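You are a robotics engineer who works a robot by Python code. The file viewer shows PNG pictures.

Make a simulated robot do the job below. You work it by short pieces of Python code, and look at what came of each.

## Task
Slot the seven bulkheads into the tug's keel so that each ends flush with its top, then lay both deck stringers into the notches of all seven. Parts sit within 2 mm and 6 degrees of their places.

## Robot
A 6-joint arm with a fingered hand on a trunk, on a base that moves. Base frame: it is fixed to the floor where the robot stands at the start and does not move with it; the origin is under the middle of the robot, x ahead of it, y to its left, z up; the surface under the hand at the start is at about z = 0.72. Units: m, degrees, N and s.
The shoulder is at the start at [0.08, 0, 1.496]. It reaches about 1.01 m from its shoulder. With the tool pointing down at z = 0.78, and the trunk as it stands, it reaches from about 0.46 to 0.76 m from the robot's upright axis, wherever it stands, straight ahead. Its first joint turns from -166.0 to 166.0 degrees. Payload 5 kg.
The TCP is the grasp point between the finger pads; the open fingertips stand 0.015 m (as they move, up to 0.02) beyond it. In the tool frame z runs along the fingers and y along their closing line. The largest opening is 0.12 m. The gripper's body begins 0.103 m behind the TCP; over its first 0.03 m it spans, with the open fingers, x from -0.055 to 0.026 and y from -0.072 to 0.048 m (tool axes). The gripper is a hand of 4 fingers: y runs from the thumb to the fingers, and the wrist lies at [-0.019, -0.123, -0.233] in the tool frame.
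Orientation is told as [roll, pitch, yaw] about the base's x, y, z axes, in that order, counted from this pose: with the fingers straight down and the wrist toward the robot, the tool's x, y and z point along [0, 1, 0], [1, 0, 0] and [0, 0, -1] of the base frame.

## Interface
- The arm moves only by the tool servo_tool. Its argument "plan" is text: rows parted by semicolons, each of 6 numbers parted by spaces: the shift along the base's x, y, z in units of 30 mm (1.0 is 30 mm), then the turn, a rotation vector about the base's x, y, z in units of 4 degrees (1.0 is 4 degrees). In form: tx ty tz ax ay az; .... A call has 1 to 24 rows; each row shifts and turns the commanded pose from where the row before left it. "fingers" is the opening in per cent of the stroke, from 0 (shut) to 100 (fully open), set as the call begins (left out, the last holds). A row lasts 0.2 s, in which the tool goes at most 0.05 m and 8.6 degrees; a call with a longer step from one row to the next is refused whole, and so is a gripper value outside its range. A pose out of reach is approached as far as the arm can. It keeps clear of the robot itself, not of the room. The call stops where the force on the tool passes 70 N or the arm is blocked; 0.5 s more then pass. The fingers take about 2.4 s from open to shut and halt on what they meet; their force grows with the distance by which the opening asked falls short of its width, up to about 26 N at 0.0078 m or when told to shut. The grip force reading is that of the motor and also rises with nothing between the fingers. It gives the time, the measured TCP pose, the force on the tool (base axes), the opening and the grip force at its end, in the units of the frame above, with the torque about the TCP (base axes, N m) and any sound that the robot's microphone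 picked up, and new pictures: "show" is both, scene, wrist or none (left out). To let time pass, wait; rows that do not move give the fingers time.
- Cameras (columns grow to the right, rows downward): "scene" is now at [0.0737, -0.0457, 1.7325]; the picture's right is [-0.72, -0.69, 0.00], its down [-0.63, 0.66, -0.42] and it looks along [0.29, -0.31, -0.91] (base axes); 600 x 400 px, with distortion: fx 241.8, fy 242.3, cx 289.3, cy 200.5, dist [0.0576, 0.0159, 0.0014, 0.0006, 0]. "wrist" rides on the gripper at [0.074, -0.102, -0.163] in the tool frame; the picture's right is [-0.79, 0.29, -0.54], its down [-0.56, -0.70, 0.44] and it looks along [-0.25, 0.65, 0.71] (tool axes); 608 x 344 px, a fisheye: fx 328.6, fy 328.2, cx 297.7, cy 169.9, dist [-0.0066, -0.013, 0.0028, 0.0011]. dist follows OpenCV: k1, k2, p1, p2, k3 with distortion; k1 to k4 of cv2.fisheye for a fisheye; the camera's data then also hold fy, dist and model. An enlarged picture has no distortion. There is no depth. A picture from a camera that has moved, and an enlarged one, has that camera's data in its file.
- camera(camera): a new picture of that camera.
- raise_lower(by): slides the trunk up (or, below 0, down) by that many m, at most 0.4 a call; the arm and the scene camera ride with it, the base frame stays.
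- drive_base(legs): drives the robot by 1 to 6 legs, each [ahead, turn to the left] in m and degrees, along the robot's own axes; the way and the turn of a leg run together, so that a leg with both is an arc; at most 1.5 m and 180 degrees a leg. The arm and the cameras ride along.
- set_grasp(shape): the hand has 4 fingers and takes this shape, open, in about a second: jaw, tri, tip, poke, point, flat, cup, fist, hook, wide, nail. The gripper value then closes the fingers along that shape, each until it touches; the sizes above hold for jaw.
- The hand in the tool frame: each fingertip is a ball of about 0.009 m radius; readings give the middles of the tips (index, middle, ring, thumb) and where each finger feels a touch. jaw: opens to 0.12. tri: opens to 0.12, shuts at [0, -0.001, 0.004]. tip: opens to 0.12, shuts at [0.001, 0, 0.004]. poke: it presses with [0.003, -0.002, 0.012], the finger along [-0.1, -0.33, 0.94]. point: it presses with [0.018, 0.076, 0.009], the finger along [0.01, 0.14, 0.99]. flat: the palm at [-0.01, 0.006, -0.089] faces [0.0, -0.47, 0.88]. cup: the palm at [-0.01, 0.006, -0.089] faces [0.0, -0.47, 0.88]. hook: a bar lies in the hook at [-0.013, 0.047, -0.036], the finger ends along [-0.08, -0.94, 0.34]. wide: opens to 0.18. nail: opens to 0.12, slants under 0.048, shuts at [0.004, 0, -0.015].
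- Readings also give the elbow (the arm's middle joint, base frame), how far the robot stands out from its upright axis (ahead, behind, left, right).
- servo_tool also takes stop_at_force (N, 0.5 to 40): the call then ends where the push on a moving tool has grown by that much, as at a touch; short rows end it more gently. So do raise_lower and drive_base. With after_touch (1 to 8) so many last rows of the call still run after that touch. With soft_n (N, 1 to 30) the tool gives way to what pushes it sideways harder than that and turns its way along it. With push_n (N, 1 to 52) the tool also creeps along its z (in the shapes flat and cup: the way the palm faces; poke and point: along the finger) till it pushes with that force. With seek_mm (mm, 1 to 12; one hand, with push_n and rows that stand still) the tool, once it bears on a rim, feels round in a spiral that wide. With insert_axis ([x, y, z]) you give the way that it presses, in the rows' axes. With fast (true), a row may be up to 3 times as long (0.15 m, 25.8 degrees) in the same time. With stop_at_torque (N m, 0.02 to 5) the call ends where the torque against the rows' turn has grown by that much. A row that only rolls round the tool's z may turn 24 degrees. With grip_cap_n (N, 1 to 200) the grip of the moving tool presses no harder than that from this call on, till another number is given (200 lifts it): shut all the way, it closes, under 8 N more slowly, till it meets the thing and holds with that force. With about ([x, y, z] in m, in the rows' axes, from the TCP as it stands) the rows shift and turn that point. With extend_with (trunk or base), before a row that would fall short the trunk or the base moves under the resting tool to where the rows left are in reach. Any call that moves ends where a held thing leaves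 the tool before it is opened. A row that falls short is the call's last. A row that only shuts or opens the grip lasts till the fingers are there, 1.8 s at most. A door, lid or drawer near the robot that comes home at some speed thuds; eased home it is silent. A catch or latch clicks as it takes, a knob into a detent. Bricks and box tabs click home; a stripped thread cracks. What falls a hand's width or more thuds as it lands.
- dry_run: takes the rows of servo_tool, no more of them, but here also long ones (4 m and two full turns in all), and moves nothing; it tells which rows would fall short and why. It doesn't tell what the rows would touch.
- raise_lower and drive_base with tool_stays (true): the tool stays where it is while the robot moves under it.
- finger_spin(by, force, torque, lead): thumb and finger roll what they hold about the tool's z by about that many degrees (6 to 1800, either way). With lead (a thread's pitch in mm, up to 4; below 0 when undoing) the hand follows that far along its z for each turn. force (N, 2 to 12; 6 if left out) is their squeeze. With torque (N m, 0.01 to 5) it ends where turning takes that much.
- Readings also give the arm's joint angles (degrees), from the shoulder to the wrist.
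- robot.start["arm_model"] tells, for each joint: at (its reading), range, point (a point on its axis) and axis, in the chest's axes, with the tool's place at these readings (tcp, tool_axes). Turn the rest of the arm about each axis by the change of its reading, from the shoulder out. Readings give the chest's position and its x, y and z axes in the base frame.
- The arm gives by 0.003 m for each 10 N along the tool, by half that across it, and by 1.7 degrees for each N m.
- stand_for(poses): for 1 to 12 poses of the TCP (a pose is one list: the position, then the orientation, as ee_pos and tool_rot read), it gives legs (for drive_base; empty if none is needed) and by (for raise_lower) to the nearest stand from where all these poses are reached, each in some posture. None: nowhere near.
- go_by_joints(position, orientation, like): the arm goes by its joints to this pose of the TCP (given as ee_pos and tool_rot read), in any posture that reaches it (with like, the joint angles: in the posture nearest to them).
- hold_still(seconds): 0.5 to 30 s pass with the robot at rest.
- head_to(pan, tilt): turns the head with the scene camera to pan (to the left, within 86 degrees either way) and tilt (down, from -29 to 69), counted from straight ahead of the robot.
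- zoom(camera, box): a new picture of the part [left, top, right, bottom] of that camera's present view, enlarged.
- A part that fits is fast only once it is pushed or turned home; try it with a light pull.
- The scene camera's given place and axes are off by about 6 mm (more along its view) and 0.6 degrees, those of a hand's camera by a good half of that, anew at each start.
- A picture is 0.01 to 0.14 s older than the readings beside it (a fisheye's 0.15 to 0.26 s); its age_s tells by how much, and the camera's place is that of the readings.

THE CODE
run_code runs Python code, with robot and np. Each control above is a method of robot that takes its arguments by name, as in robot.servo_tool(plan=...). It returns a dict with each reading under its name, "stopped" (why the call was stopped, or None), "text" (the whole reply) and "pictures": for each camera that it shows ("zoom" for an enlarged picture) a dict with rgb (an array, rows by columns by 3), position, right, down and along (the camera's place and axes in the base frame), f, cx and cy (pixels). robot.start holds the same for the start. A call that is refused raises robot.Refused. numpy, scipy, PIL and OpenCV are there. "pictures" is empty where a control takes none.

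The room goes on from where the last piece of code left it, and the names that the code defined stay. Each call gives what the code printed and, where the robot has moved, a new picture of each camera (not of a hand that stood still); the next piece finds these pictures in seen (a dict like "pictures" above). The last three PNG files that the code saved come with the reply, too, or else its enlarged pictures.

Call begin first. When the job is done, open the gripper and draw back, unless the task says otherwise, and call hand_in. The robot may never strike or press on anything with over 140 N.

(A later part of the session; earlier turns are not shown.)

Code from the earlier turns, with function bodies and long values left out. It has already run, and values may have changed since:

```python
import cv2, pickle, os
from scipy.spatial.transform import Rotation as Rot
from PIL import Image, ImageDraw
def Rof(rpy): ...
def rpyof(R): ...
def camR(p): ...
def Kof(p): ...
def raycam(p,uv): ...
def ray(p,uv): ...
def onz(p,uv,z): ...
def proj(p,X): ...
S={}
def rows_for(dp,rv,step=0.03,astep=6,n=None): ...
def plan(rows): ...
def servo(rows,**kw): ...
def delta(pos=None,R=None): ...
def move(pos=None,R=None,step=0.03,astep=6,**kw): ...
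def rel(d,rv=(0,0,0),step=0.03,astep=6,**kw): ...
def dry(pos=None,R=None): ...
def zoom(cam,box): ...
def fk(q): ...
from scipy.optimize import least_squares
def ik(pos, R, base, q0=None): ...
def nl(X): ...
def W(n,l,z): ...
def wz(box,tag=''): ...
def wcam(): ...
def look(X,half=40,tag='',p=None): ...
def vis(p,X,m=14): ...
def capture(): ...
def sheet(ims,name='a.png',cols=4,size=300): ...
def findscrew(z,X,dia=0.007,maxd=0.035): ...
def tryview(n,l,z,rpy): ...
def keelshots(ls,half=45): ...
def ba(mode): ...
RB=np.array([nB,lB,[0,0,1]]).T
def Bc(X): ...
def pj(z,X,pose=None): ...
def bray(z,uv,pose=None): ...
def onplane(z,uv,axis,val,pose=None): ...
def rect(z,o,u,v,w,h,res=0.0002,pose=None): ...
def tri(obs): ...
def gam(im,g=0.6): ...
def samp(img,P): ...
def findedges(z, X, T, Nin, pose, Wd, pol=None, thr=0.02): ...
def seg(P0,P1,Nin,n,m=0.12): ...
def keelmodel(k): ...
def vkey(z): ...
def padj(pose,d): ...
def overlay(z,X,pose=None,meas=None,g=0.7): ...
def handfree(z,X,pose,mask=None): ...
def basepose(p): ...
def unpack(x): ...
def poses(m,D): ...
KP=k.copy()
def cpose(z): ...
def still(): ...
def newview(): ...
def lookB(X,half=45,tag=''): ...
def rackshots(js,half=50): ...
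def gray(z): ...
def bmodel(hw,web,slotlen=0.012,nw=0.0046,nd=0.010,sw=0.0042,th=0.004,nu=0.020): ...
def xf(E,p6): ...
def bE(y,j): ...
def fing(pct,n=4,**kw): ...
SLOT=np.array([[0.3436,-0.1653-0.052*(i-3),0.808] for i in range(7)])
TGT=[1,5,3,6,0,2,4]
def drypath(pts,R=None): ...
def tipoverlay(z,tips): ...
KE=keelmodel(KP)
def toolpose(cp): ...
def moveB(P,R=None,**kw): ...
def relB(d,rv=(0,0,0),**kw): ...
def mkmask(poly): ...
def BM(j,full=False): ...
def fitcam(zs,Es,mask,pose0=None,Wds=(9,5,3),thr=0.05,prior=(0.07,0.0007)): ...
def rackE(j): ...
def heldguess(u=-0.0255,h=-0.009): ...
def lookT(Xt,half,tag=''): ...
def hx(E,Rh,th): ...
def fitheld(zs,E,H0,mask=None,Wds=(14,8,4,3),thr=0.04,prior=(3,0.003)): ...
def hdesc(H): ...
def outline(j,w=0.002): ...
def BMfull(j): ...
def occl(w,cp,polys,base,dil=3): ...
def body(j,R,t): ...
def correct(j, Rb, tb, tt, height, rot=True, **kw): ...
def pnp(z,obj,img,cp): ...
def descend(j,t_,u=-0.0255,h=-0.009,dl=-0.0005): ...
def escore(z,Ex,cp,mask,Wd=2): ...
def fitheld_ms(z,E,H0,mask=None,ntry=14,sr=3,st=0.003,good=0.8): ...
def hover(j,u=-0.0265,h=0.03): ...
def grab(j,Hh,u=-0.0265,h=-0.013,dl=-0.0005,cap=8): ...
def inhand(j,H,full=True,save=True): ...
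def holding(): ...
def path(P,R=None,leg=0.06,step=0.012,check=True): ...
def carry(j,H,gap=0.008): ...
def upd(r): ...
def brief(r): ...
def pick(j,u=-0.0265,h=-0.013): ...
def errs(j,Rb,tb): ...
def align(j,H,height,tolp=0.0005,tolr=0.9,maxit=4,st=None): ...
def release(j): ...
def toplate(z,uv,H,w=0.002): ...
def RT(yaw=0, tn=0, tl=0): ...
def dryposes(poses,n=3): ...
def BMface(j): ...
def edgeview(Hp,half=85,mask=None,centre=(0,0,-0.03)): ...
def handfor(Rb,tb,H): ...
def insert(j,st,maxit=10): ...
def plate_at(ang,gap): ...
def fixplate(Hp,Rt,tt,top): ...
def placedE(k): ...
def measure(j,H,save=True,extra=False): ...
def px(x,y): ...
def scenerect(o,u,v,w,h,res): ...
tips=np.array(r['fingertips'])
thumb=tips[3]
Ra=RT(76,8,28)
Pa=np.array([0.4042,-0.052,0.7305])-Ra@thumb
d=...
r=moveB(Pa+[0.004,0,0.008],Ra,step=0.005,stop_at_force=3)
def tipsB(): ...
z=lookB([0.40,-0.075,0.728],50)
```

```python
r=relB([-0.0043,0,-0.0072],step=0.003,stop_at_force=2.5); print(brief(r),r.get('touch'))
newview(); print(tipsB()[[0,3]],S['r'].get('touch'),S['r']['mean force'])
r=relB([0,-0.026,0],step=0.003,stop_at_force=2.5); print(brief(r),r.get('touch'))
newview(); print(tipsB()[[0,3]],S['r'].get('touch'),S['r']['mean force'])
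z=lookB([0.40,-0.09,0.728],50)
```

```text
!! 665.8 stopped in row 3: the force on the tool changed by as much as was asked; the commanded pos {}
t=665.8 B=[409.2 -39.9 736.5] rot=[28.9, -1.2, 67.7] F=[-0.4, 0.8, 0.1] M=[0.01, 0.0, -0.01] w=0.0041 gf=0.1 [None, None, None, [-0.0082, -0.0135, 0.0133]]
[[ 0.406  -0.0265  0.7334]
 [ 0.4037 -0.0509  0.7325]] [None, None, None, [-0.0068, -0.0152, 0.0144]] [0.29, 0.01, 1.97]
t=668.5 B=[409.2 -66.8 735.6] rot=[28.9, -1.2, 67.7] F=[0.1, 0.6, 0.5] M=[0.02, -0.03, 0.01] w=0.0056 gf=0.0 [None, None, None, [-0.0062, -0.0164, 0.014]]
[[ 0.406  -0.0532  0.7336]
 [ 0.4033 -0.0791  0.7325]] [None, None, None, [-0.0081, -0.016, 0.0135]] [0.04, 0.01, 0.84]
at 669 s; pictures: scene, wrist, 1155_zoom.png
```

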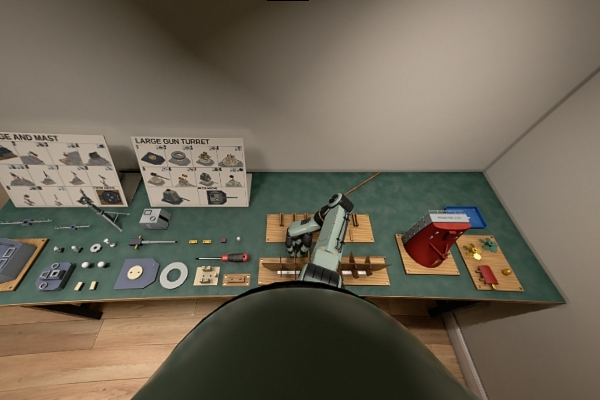

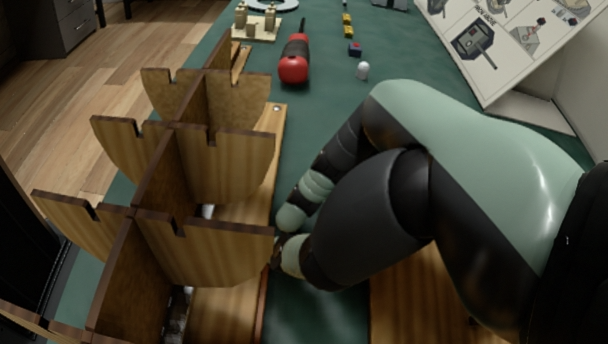

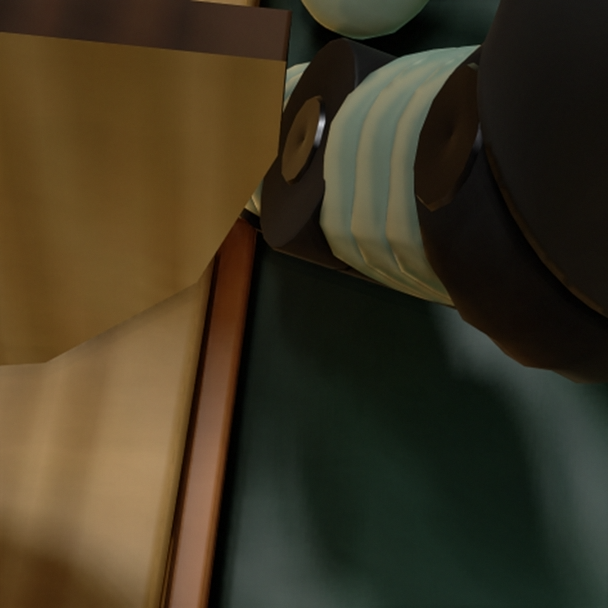

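```python
print(onplane(z,[[238,215],[256,228]],2,0.7295))
r=relB([0,-0.027,0],step=0.003,stop_at_force=2.5); print(brief(r),r.get('touch'))
newview(); print(tipsB()[[0,3]],S['r'].get('touch'),S['r']['mean force'])
r=relB([0.003,0.008,0.002],step=0.004); r=relB([0.04,0,0.04],step=0.012)
newview(); z=lookB([0.40,-0.115,0.728],50)
```

```text
[[ 0.3953 -0.0875  0.7295]
 [ 0.3975 -0.0888  0.7295]]
t=671.2 B=[410.5 -92.4 736.6] rot=[28.9, -1.2, 67.7] F=[0.1, 0.2, -0.5] M=[-0.02, 0.01, 0.01] w=0.0055 gf=0.0 None
[[ 0.4064 -0.0792  0.7339]
 [ 0.4044 -0.1041  0.7339]] None [0.01, -0.31, 0.4]
at 675 s; pictures: scene, wrist, 1164_zoom.png
```

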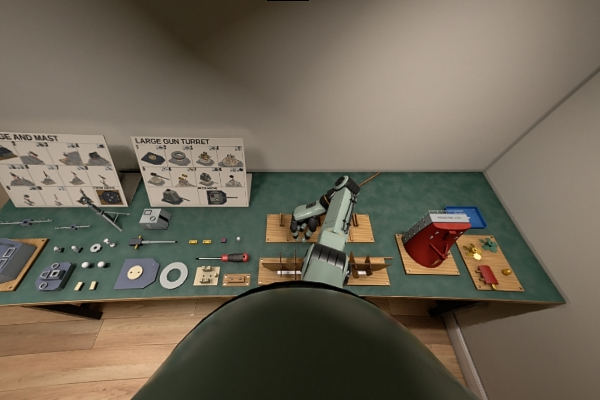

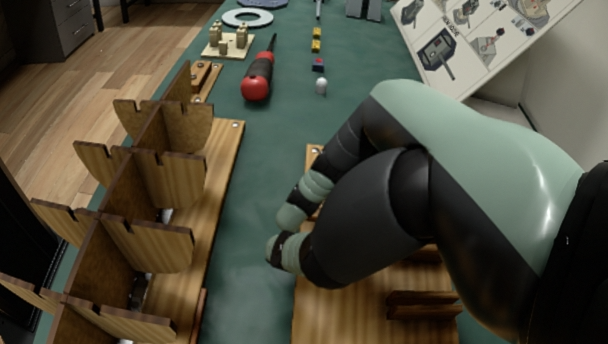

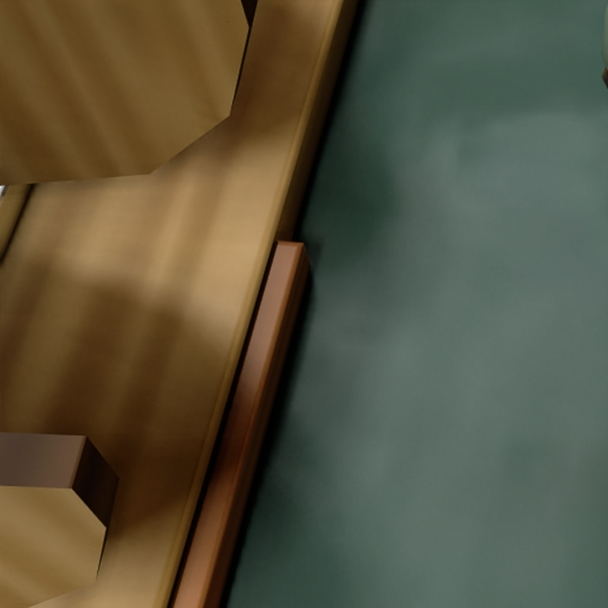

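```python
print(onplane(z,[[278,241],[305,244]],2,0.7295))
moveB([0.49,-0.08,0.81],RT(76,0,5),step=0.015)
r=upd(robot.raise_lower(by=0.07,tool_stays=True))
Rb_=RT(-90,-18,12)
Pb=np.array([0.418,-0.432,0.7325])-Rb_@thumb; print(Pb,tips[[0,3]]@Rb_.T+Pb)
way=[([0.53,-0.12,0.86],RT(0)),([0.50,-0.25,0.86],RT(-90)),(Pb+[0.02,0.035,0.09],Rb_),(Pb+[0.005,0.005,0.025],Rb_),(Pb,Rb_),(Pb+[-0.02,0,0],Rb_)]
d=dryposes(way); print(d); assert d.startswith('every')
for P,R in way[:3]: moveB(P,R)
still(); r=moveB(*way[3],step=0.008,stop_at_force=3); print(brief(r))
newview(); print(tipsB()[[0,3]]); z=lookB([0.40,-0.41,0.728],50)
```

```text
[[ 0.3946 -0.1126  0.7295]
 [ 0.3985 -0.1126  0.7295]]
[ 0.4186 -0.443   0.7387] [[ 0.42   -0.4565  0.737 ]
 [ 0.418  -0.432   0.7325]]
every row is in reach
t=689.7 B=[ 425.7 -437.5  763.5] rot=[-12.2, -17.9, -99.7] F=[0.7, -0.8, -0.2] M=[0.0, -0.03, 0.0] w=0.0049 gf=0.1
[[ 0.4275 -0.4513  0.762 ]
 [ 0.4254 -0.4272  0.7579]]
at 690 s; pictures: scene, wrist, 1176_zoom.png
```

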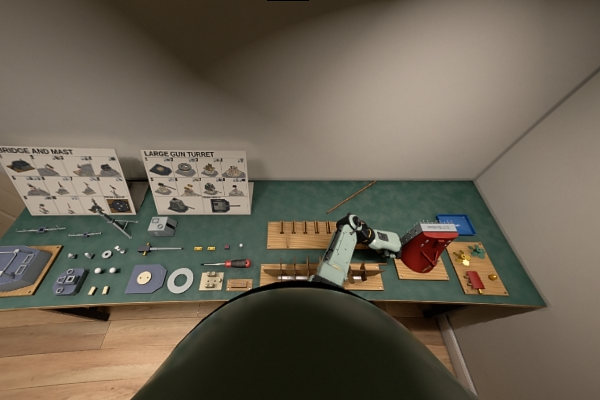

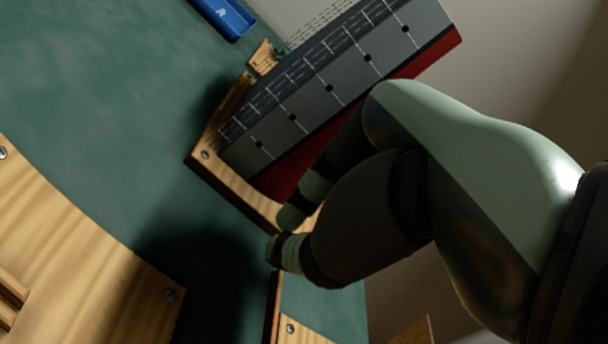

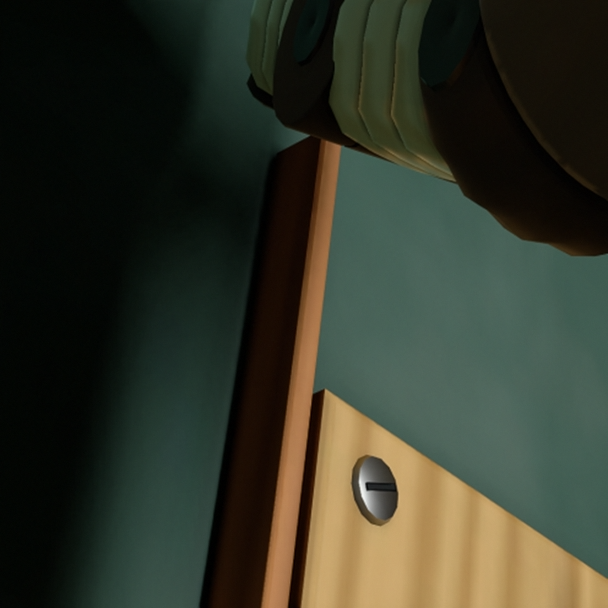

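```python
print('bottom far edge',onplane(z,[[275,155],[203,600]],2,0.7205),'top near edge',onplane(z,[[339,150],[291,600]],2,0.7295),'corner',onplane(z,[[324,390]],2,0.7325))
tb_=tipsB()[3]; d=np.array([0.416,-0.431,0.7335])-tb_
r=relB(d,step=0.004,stop_at_force=2); print(brief(r),r.get('touch'))
newview(); print(tipsB()[[0,3]],S['r'].get('touch'),S['r']['mean force'])
r=relB([-0.008,0,0],step=0.002,stop_at_force=2.5); print(brief(r),r.get('touch'))
newview(); print(tipsB()[[0,3]],S['r'].get('touch'),S['r']['mean force']); z=lookB([0.40,-0.41,0.728],50)
```

```text
bottom far edge [[ 0.4    -0.4407  0.7205]
 [ 0.4003 -0.3805  0.7205]] top near edge [[ 0.3961 -0.4398  0.7295]
 [ 0.3953 -0.3802  0.7295]] corner [[ 0.3967 -0.4031  0.7325]]
t=691.9 B=[ 417.6 -443.7  739.1] rot=[-12.2, -18.0, -99.7] F=[0.7, -0.4, -0.2] M=[0.01, 0.02, 0.03] w=0.0049 gf=0.1 None
[[ 0.418  -0.4565  0.7374]
 [ 0.416  -0.4324  0.7332]] [None, None, None, [0.0042, -0.0168, 0.015]] [0.04, -0.19, 0.64]
  !! 693.3 stopped in row 2: the force on the tool changed by as much as was asked; the commanded pos {}
t=693.3 B=[ 417.2 -443.6  739. ] rot=[-12.2, -17.9, -99.7] F=[-1.1, 0.3, 1.0] M=[0.04, -0.01, -0.01] w=0.0047 gf=0.1 [None, None, None, [0.0043, -0.0162, 0.0147]]
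[[ 0.4181 -0.4565  0.7374]
 [ 0.416  -0.4324  0.7332]] [None, None, None, [0.0031, -0.0155, 0.0148]] [0.19, -0.01, 1.88]
at 694 s; pictures: scene, wrist, 1184_zoom.png
```

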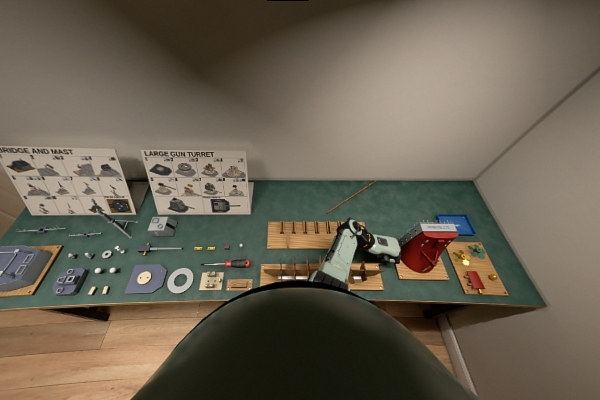

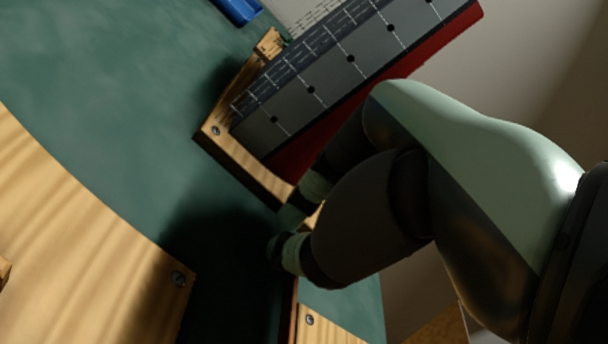

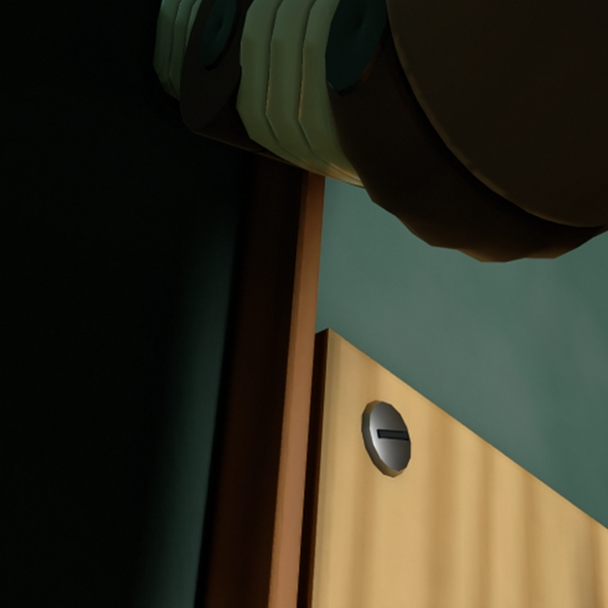

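```python
r=relB([0,0,0.0012]); r=relB([-0.0095,0,0],step=0.0015,stop_at_force=3); print(brief(r),r.get('touch'))
newview(); print(tipsB()[[0,3]],S['r'].get('touch'),S['r']['mean force']); z=lookB([0.40,-0.40,0.728],50)
sc=robot.camera(camera='scene')['pictures']['scene']; u,v=proj(sc,RB@np.array([0.44,-0.17,0.73]))[0]
zs_=zoom('scene',[u-50,v-33,u+50,v+33])
Image.fromarray(np.hstack([gam(z['rgb'],0.55),cv2.resize(zs_['rgb'],(912,608))])).save('a.png')
```

```text
t=696.3 B=[ 406.9 -441.4  741. ] rot=[-12.2, -17.9, -99.7] F=[0.2, -1.0, -0.1] M=[0.0, 0.01, 0.0] w=0.0052 gf=0.1 None
[[ 0.408  -0.4547  0.7397]
 [ 0.4063 -0.4315  0.7343]] None [0.11, -0.61, 0.12]
at 697 s; pictures: scene, wrist, a.png
```

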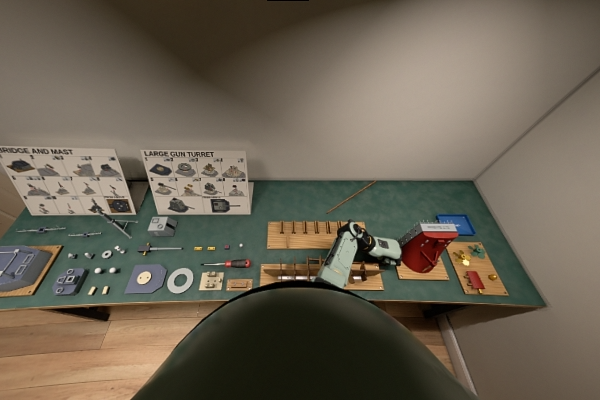

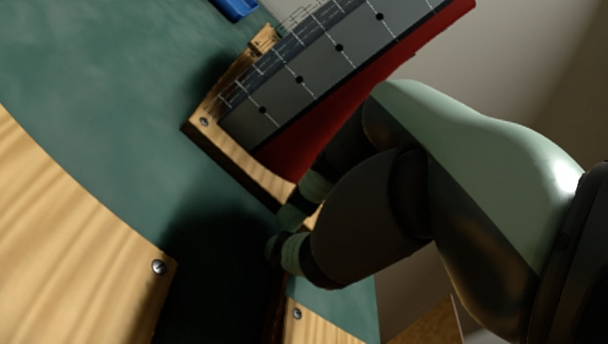

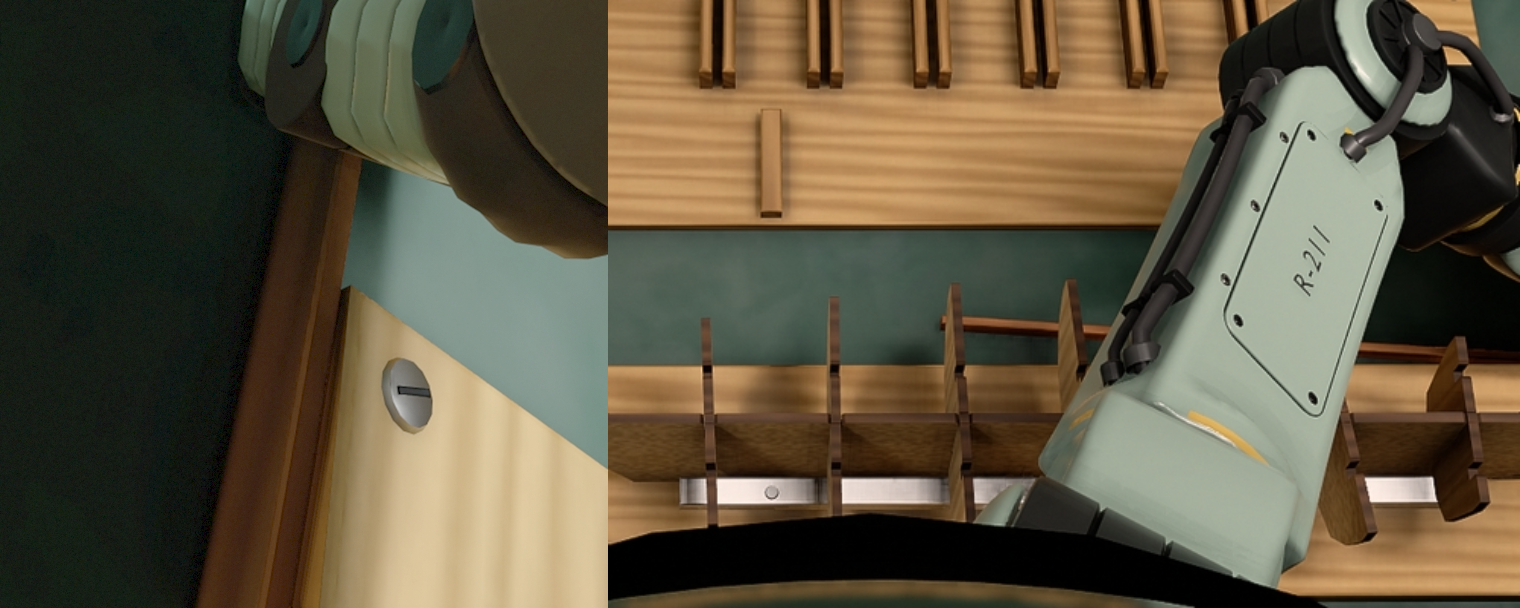

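```python
ims=[]
for k_ in range(2):
    r=relB([-0.0014,0,0],step=0.0005,stop_at_force=3); r=still(); print(brief(r),r.get('touch'),r['mean force'])
    ims.append(zoom('scene',[u-50,v-33,u+50,v+33])['rgb'])
Image.fromarray(np.hstack(ims)).save('a.png')
```

```text
t=698.1 B=[ 405.9 -442.6  740.3] rot=[-12.2, -18.0, -99.7] F=[-0.4, 0.1, -0.1] M=[-0.01, 0.0, 0.0] w=0.0052 gf=0.1 None [0.24, -0.22, -0.06]
t=699.6 B=[ 404.8 -442.7  740.5] rot=[-12.2, -18.0, -99.7] F=[-0.6, -0.9, 0.0] M=[0.02, 0.01, -0.01] w=0.0049 gf=0.1 None [0.18, -0.26, 0.15]
at 700 s; pictures: scene, wrist, a.png
```

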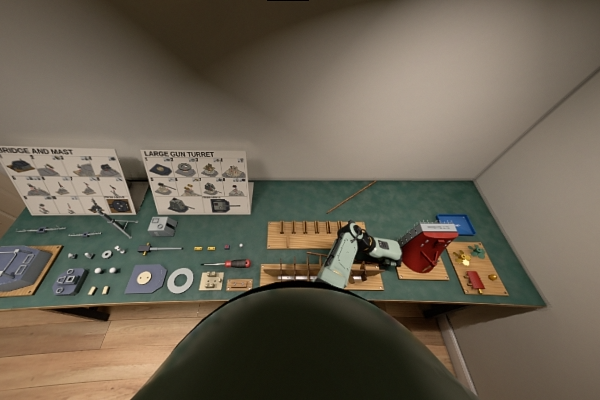

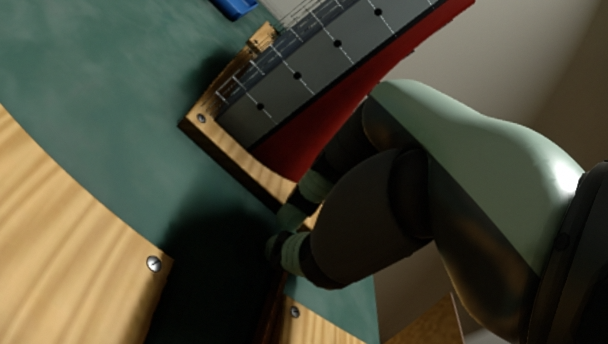

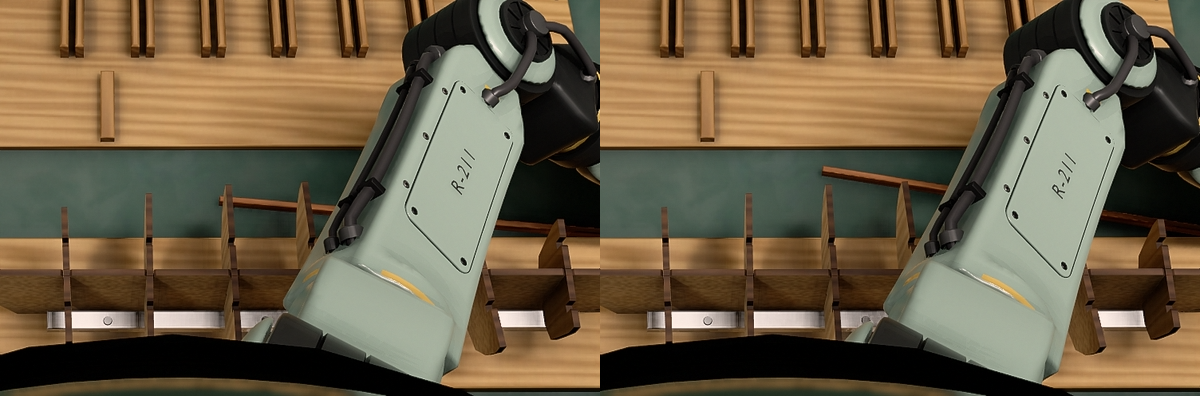

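```python
r=relB([0.008,0,0.001],step=0.003); r=relB([0.012,0.01,0.03],step=0.008,stop_at_force=3); r=relB([0.015,0.03,0.06],step=0.02); print(brief(r))
moveB([0.47,-0.30,0.86],RT(-90)); fing(12,n=3); newview()
s1=[lookB([0.393,-0.43,0.728],40),lookB([0.415,-0.31,0.728],50)]
moveB([0.47,-0.08,0.84],RT(-90)); newview(); s1+=[lookB([0.443,-0.13,0.728],40),lookB([0.428,-0.23,0.728],40)]
sheet([gam(z['rgb'],0.7) for z in s1],cols=2,size=608)
```

```text
t=703.5 B=[ 438.8 -401.2  831.2] rot=[-12.1, -17.8, -99.6] F=[0.6, -1.2, -0.3] M=[0.03, 0.0, 0.0] w=0.0049 gf=0.3
at 709 s; pictures: scene, wrist, a.png
```

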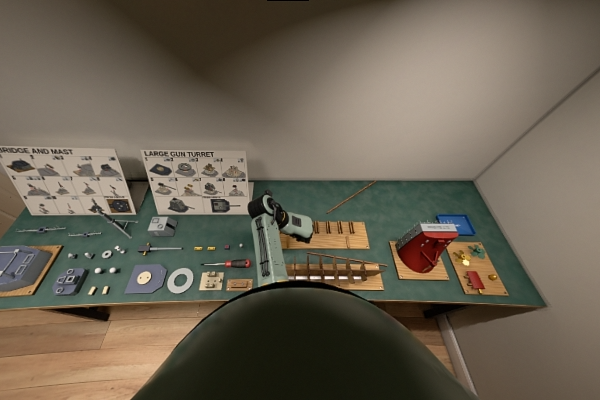

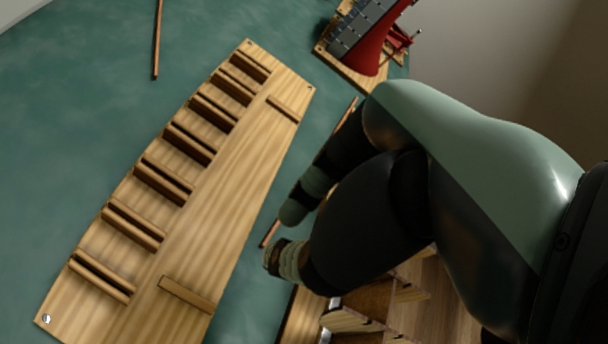

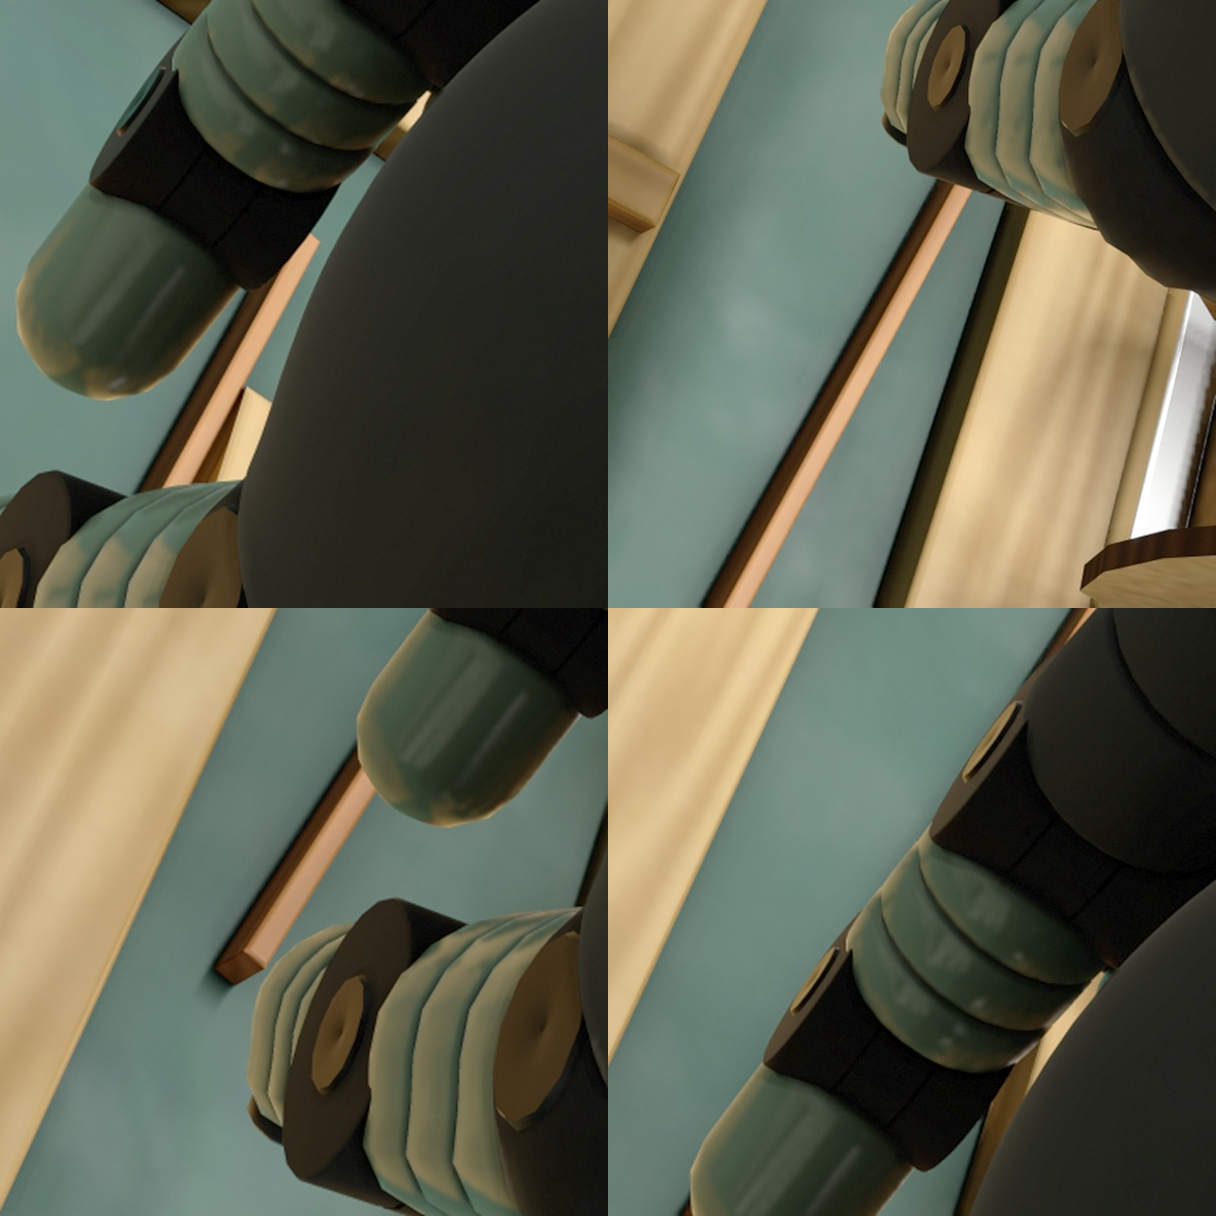

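```python
for zt in (0.7295,0.7305):
    print(zt,'L end',onplane(s1[2],[[245,951-608],[263,967-608]],2,zt),'mid',onplane(s1[1],[[722-608,606],[748-608,606],[953-608,188],[971-608,193]],2,zt),'R',onplane(s1[0],[[319,240]],2,zt))
print('bottom',onplane(s1[2],[[216,969-608],[233,983-608]],2,0.7205),onplane(s1[1],[[701-608,606],[937-608,183]],2,0.7205))
print('board top',onplane(s1[1],[[908-608,606],[1030-608,215]],2,0.7325),'board bottom',onplane(s1[1],[[878-608,606],[1005-608,205]],2,0.7205))
print(robot.stand_for(poses=[list(RB@np.array(P))+list(rpyof(RB@R)) for P,R in [([0.425,-0.258,0.734],RT(-10)),([0.3236,-0.165,0.82],RT(0)),([0.3236,-0.165,0.86],RT(0)),([0.49,-0.165,0.745],RT(0))]])['text'])
print(dryposes([([0.50,-0.2,0.84],RT(-45)),([0.44,-0.258,0.84],RT(-10)),([0.425,-0.258,0.734],RT(-10))]))
```

```text
0.7295 L end [[ 0.4456 -0.1158  0.7295]
 [ 0.4422 -0.1151  0.7295]] mid [[ 0.4255 -0.2442  0.7295]
 [ 0.4212 -0.2458  0.7295]
 [ 0.4115 -0.3259  0.7295]
 [ 0.4074 -0.3269  0.7295]] R [[ 0.3887 -0.4414  0.7295]]
0.7305 L end [[ 0.4459 -0.1152  0.7305]
 [ 0.4426 -0.1146  0.7305]] mid [[ 0.4259 -0.244   0.7305]
 [ 0.4216 -0.2456  0.7305]
 [ 0.4119 -0.3255  0.7305]
 [ 0.4078 -0.3265  0.7305]] R [[ 0.3892 -0.4406  0.7305]]
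bottom [[ 0.4454 -0.1157  0.7205]
 [ 0.4423 -0.1152  0.7205]] [[ 0.4256 -0.2442  0.7205]
 [ 0.4113 -0.329   0.7205]]
board top [[ 0.3944 -0.2557  0.7325]
 [ 0.3948 -0.3278  0.7325]] board bottom [[ 0.394  -0.2559  0.7205]
 [ 0.3951 -0.3323  0.7205]]
legs: [[0.0, -90.0], [-0.075, 0.0], [0.0, 90.0]]
by: -0.1
every row is in reach
at 709 s; pictures: scene, wrist
```

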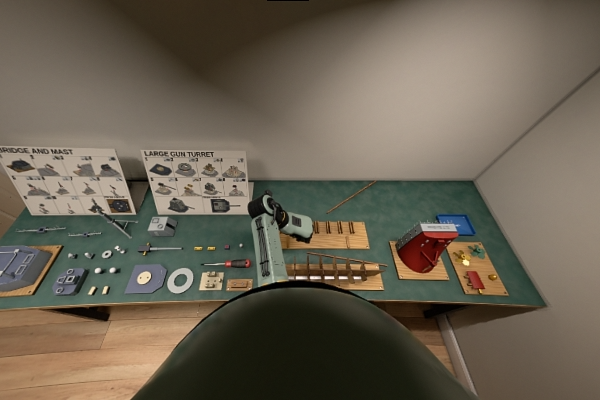

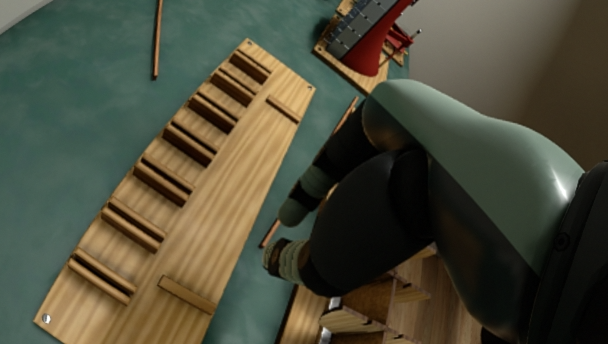

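```python
moveB([0.53,-0.15,0.88],RT(-60)); moveB([0.55,-0.2,0.88],RT(-10))
r=upd(robot.drive_base(legs=[[-0.10,0]])); print(brief(r),r['robot x, y, heading'],r['chest position'])
moveB([0.40,-0.20,0.87],RT(0)); p=newview()
KT=KE[np.abs(KE[:,2]-KP[2])<1e-6]   # keel top edges only
def plateTop(k):
    E=BM(k); E=E[(np.abs(E[:,2])<1e-6)]; E=np.c_[E,np.zeros(len(E))]; E[:,:3]+=SLOT[TGT[k]]; return E
HE=np.vstack([np.c_[KT[:,:9],np.zeros(len(KT))]]+[placedE(k) for k in range(7)])
zs=[lookB([0.355,-0.11,0.811],50),lookB([0.355,-0.17,0.811],50)]
sheet([overlay(z,HE[:,:3]) for z in zs],cols=2,size=608)
```

```text
t=714.3 B=[ 449.4 -197.2  879.7] rot=[0.1, -0.3, -19.8] F=[0.2, 0.8, -1.0] M=[-0.03, -0.02, 0.02] w=0.0132 gf=0.0 [-0.1562, -0.0108, -10.6] [-0.1612, -0.0076, 1.466]
at 716 s; pictures: scene, wrist, a.png
```

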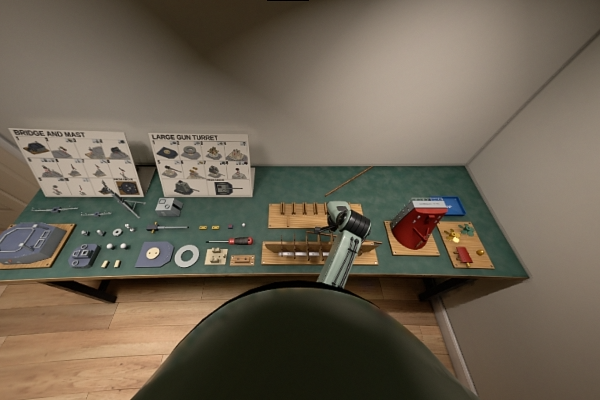

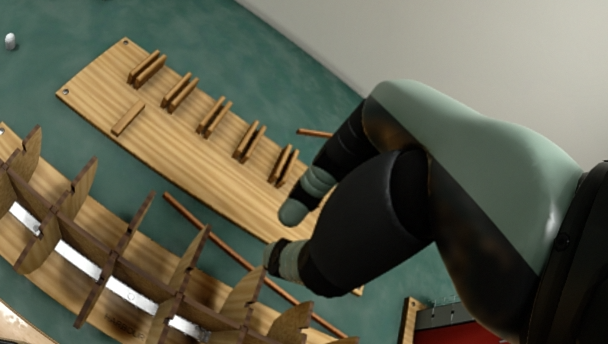

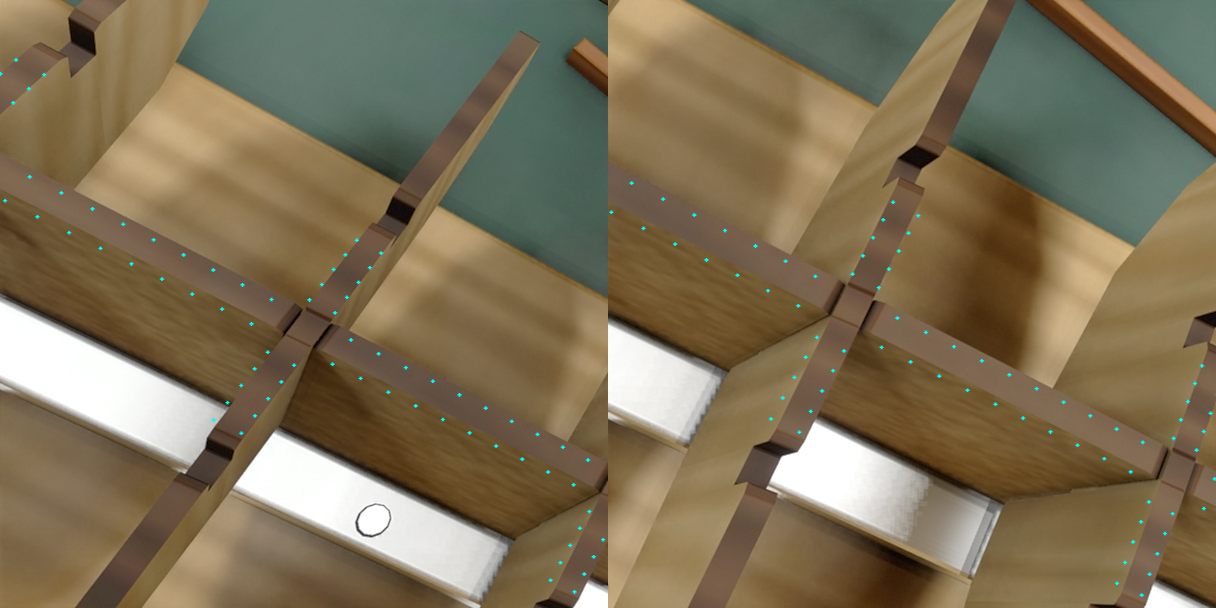

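```python
r=fing(6,n=4); r=still(); tips=np.array(r['fingertips']); print(tips[[0,3]],r['grip_width'])
SH=0.0095
def smodel(L=0.330,side=-1,n=66):
    # stringer frame: x across, y along, z up; origin top centre
    E=[seg([-0.002,-L/2,0],[-0.002,L/2,0],[1,0,0],n,0.01),seg([0.002,-L/2,0],[0.002,L/2,0],[-1,0,0],n,0.01),
       seg([side*0.002,-L/2,-SH],[side*0.002,L/2,-SH],[0,0,1],n,0.01),
       seg([-0.002,L/2,0],[0.002,L/2,0],[0,-1,0],3,0.25),seg([-0.002,-L/2,0],[0.002,-L/2,0],[0,1,0],3,0.25)]
    return np.vstack(E)
A1=np.array([0.4441,-0.1152,0.730]); dirn=np.array([0.0531,0.326,0]); dirn/=np.linalg.norm(dirn)
Rs1=np.array([np.cross(dirn,[0,0,1]),dirn,[0,0,1]]).T; ts1=A1-dirn*0.165
G=A1-dirn*(0.1458/dirn[1]); print(G,ts1)
Rg=RT(-15); mid=(tips[0]+tips[3])/2
Pg=G+[0.0005,0,0.001]-Rg@mid; print(Pg,'thumb base',Pg+Rg@np.array([0.008,-0.036,-0.085]))
print(dryposes([([Pg[0],Pg[1],0.84],Rg),(Pg,Rg),([0.3636,-0.147,0.85],RT(-6)),([0.3636,-0.147,0.815],RT(-6)),([0.3236,-0.147,0.85],RT(-6)),([0.3236,-0.147,0.815],RT(-6))]))
moveB([Pg[0],Pg[1],0.84],Rg); still(); moveB([Pg[0],Pg[1],0.835],Rg); newview(); print(tipsB()[[0,3]])
zs=[lookB(G+dirn*0.09,50),lookB([0.39,-0.243,0.80],60)]
sheet([overlay(z,np.vstack([hx(smodel(),Rs1,ts1)[:,:3],HE[:,:3]])) for z in zs],cols=2,size=608)
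```

```text
[[ 0.0015  0.0128  0.0052]
 [-0.0007 -0.0131  0.0037]] 0.0081
[ 0.4204 -0.261   0.73  ] [ 0.4176 -0.2781  0.73  ]
[ 0.4209 -0.2614  0.7354] thumb base [ 0.3882 -0.2444  0.8204]
every row is in reach
[[ 0.4323 -0.2622  0.8295]
 [ 0.4067 -0.2577  0.8311]]
at 720 s; pictures: scene, wrist, a.png
```

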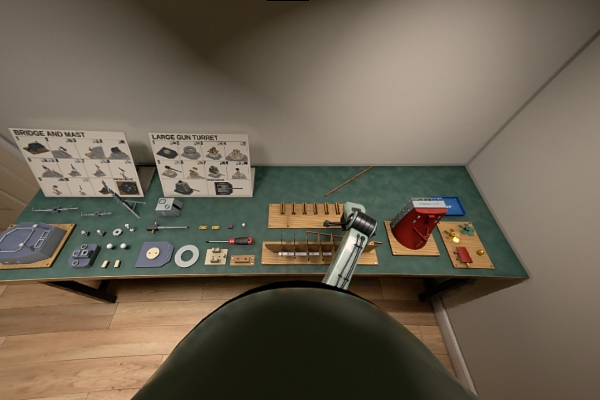

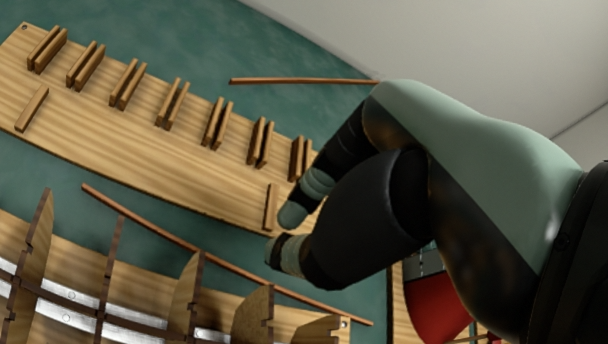

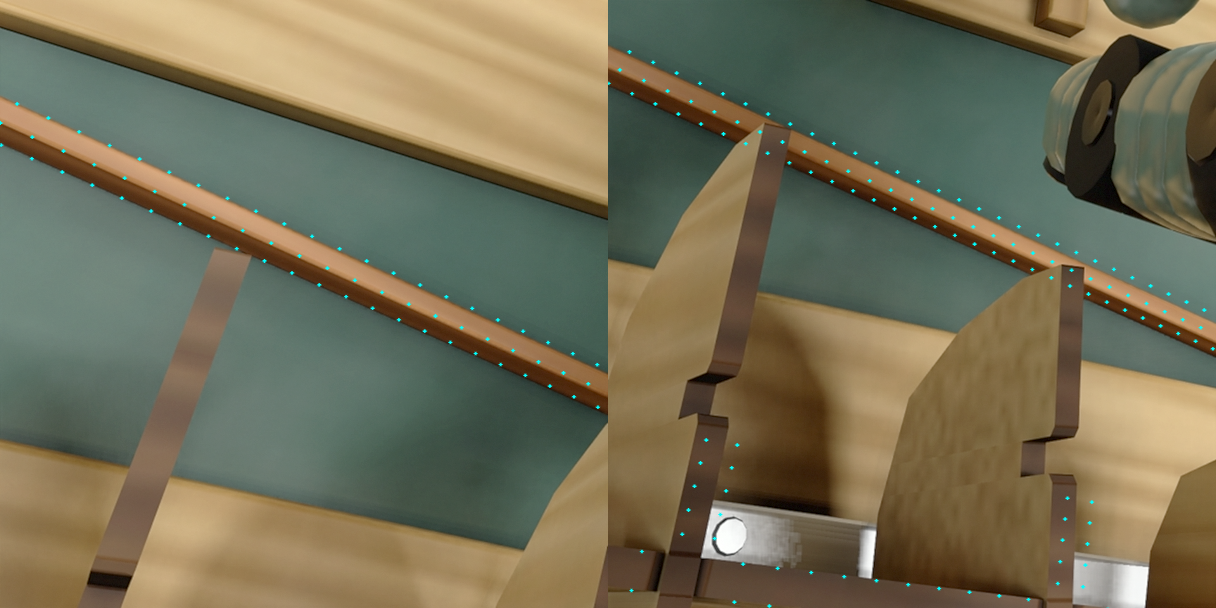

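```python
MTIP=mkmask([[365,80],[608,100],[608,344],[330,305],[300,280],[262,268],[260,240],[275,228],[272,205],[285,190],[305,150]])
def hullcam(extra=()):
    p=S['w']; zs=list(extra)
    for i in range(7):
        X=SLOT[i]+[0.003,0,0]
        c=(X-cpose(p)[1])@cpose(p)[0]
        if c[2]<0.03: continue
        u,v=pj(p,X)[0]
        if 20<u<588 and 10<v<330 and not MTIP[int(v),int(u)] and len(zs)<len(extra)+3: zs.append(lookB(X,40))
    cp,d,q=fitcam(zs,[HE],MTIP,Wds=(22,12,6,3),thr=0.05,prior=(0.08,0.001))
    return cp,d,q,zs
def fitstr(zs,E,R,t,cp,mask,dof=(0,1,5),Wds=(12,6,3),prior=(3,0.004)):
    d=np.zeros(6); dof=list(dof)
    def P(x):
        d=np.zeros(6); d[dof]=x; return R@Rot.from_rotvec(d[3:]).as_matrix(),t+R@d[:3]
    x=np.zeros(len(dof)); pr=np.array([prior[1]]*3+[np.radians(prior[0])]*3)[dof]
    for Wd in Wds:
        Ex=hx(E,*P(x)); M=[]
        for z in zs:
            ok,uv,nn,b_=findedges(z,Ex[:,:3],Ex[:,3:6],Ex[:,6:9],cp,Wd,None,0.06); ok&=handfree(z,Ex[:,:3],cp,mask); M.append((z,np.nonzero(ok)[0],uv[ok],nn[ok]))
        def f(x):
            Rr,t_=P(x); X=E[:,:3]@Rr.T+t_
            return np.concatenate([np.sum((pj(z,X[ii],cp)-uv)*nn,1)/0.8 for z,ii,uv,nn in M if len(ii)]+[x/pr])
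        s=least_squares(f,x,x_scale=0.001,loss='soft_l1'); x=s.x
    return P(x),(len(s.fun),round(float(np.median(abs(s.fun))),2))
cp,d,q,zz=hullcam(zs); print(d,q)
(Rs,ts),q=fitstr(zs,smodel(),Rs1,ts1,cp,MTIP,dof=(0,5)); print(q,ts,Rs[:,1])
Rt,tt=toolpose(cp); tp=np.array(S['r']['fingertips'])[[0,3]]@Rt.T+tt; print('tips in stringer frame',(tp-ts)@Rs*1000,'thumb base',tt+Rt@np.array([0.008,-0.036,-0.085]))
sheet([overlay(z,np.vstack([hx(smodel(),Rs,ts)[:,:3],HE[:,:3]]),cp) for z in zz[:4]],cols=2,size=500)
```

```text
[-0.0004 -0.     -0.0001 -0.0003 -0.0007  0.002 ] (40, 0.25709226332344215)
(125, 0.48) [ 0.417 -0.278  0.73 ] [0.1682 0.9857 0.    ]
tips in stringer frame [[ 12.272   17.2902 101.5797]
 [-13.7169  17.3967 103.1501]] thumb base [ 0.3866 -0.2449  0.922 ]
at 720 s; pictures: a.png
```

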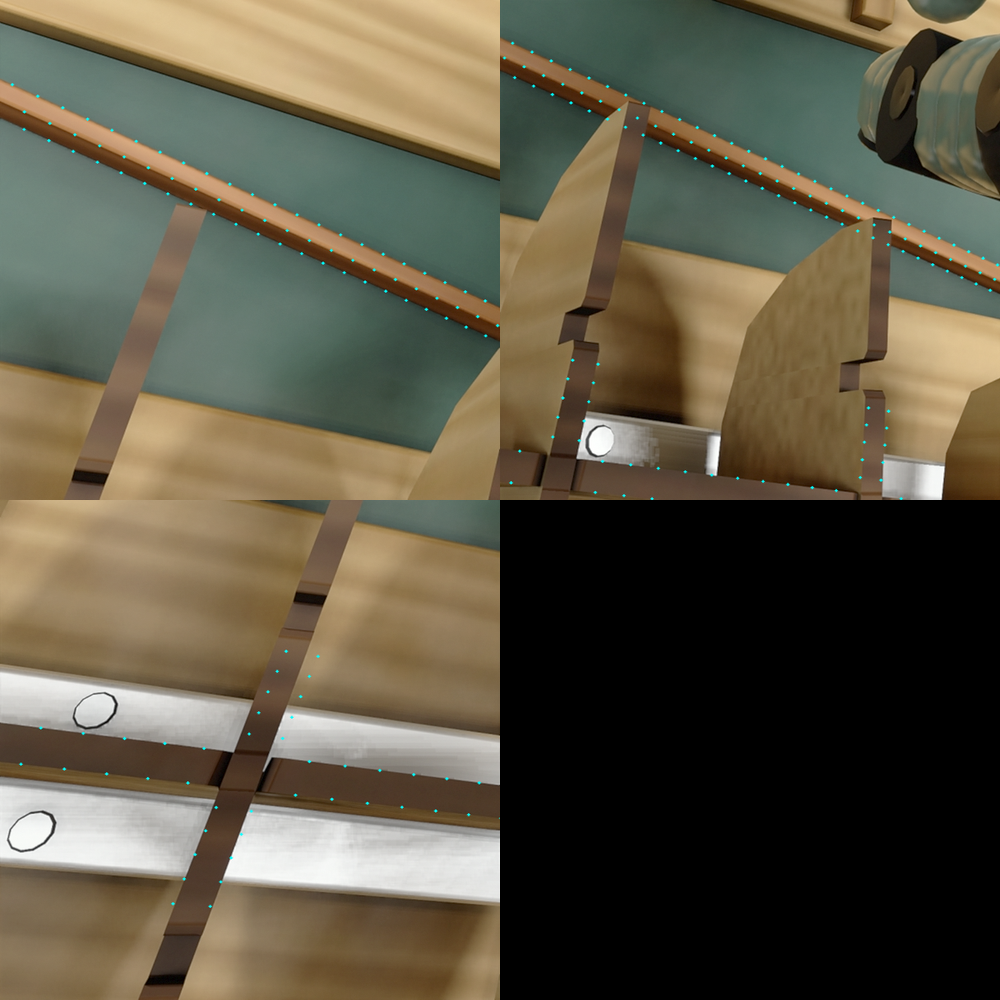

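```python
relB([0.0015,0.002,-0.01])
r=relB([0,0,-0.075],step=0.005,stop_at_force=2.5); print(brief(r),r.get('touch'))
p=newview(); tp=tipsB()[[0,3]]; print('tips in stringer frame',(tp-ts)@Rs*1000,S['r']['mean force'])
z=lookB(G+[0,0.01,0.005],60)
Image.fromarray(overlay(z,hx(smodel(),Rs,ts)[:,:3],g=0.6)).save('a.png')
```

```text
t=723.9 B=[ 421.  -259.7  750.2] rot=[0.4, 0.3, -24.7] F=[0.0, -0.9, -1.0] M=[-0.02, 0.0, -0.01] w=0.0081 gf=0.0 None
tips in stringer frame [[ 14.168   19.2308  14.6746]
 [-11.8198  19.3345  16.2635]] [-0.09, -0.25, 0.47]
at 724 s; pictures: scene, wrist, a.png
```

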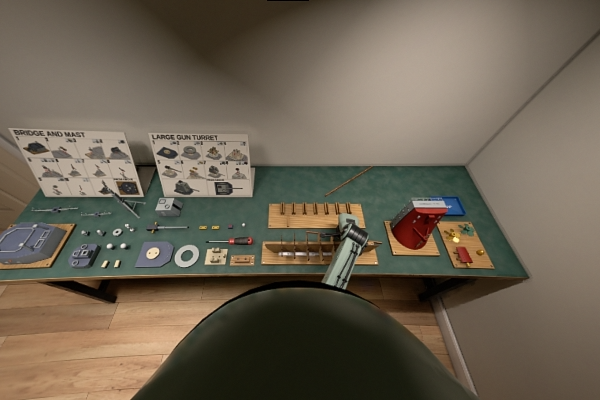

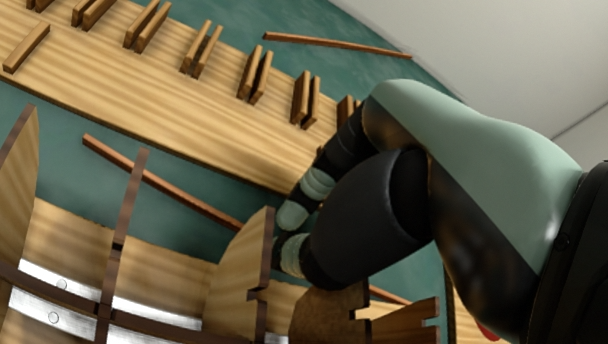

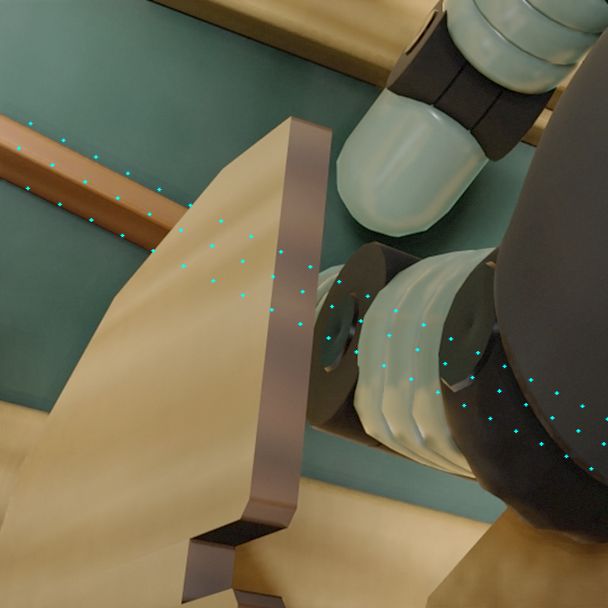

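```python
relB([-0.0012,0,-0.003])
r=relB([0,0,-0.014],step=0.002,stop_at_force=3); print(brief(r),r.get('touch'))
p=newview(); tp=tipsB()[[0,3]]; print('tips in stringer frame',(tp-ts)@Rs*1000,S['r']['mean force'],S['r'].get('touch'))
z=lookB(G+[0.008,0.04,0.005],70)
Image.fromarray(overlay(z,hx(smodel(),Rs,ts)[:,:3],g=0.6)).save('a.png')
```

```text
t=726.5 B=[ 421.2 -259.4  737. ] rot=[0.4, 0.2, -24.7] F=[-0.5, 0.1, 1.1] M=[0.0, 0.03, 0.02] w=0.0081 gf=0.1 [[0.0052, 0.0149, 0.0148], None, None, [0.0039, -0.0184, 0.0157]]
tips in stringer frame [[ 13.0397  19.9662   1.0959]
 [-12.9494  20.0883   2.6623]] [-0.01, -0.35, 2.48] [[0.0058, 0.0155, 0.0164], None, None, [0.0037, -0.0181, 0.0164]]
at 727 s; pictures: scene, wrist, a.png
```

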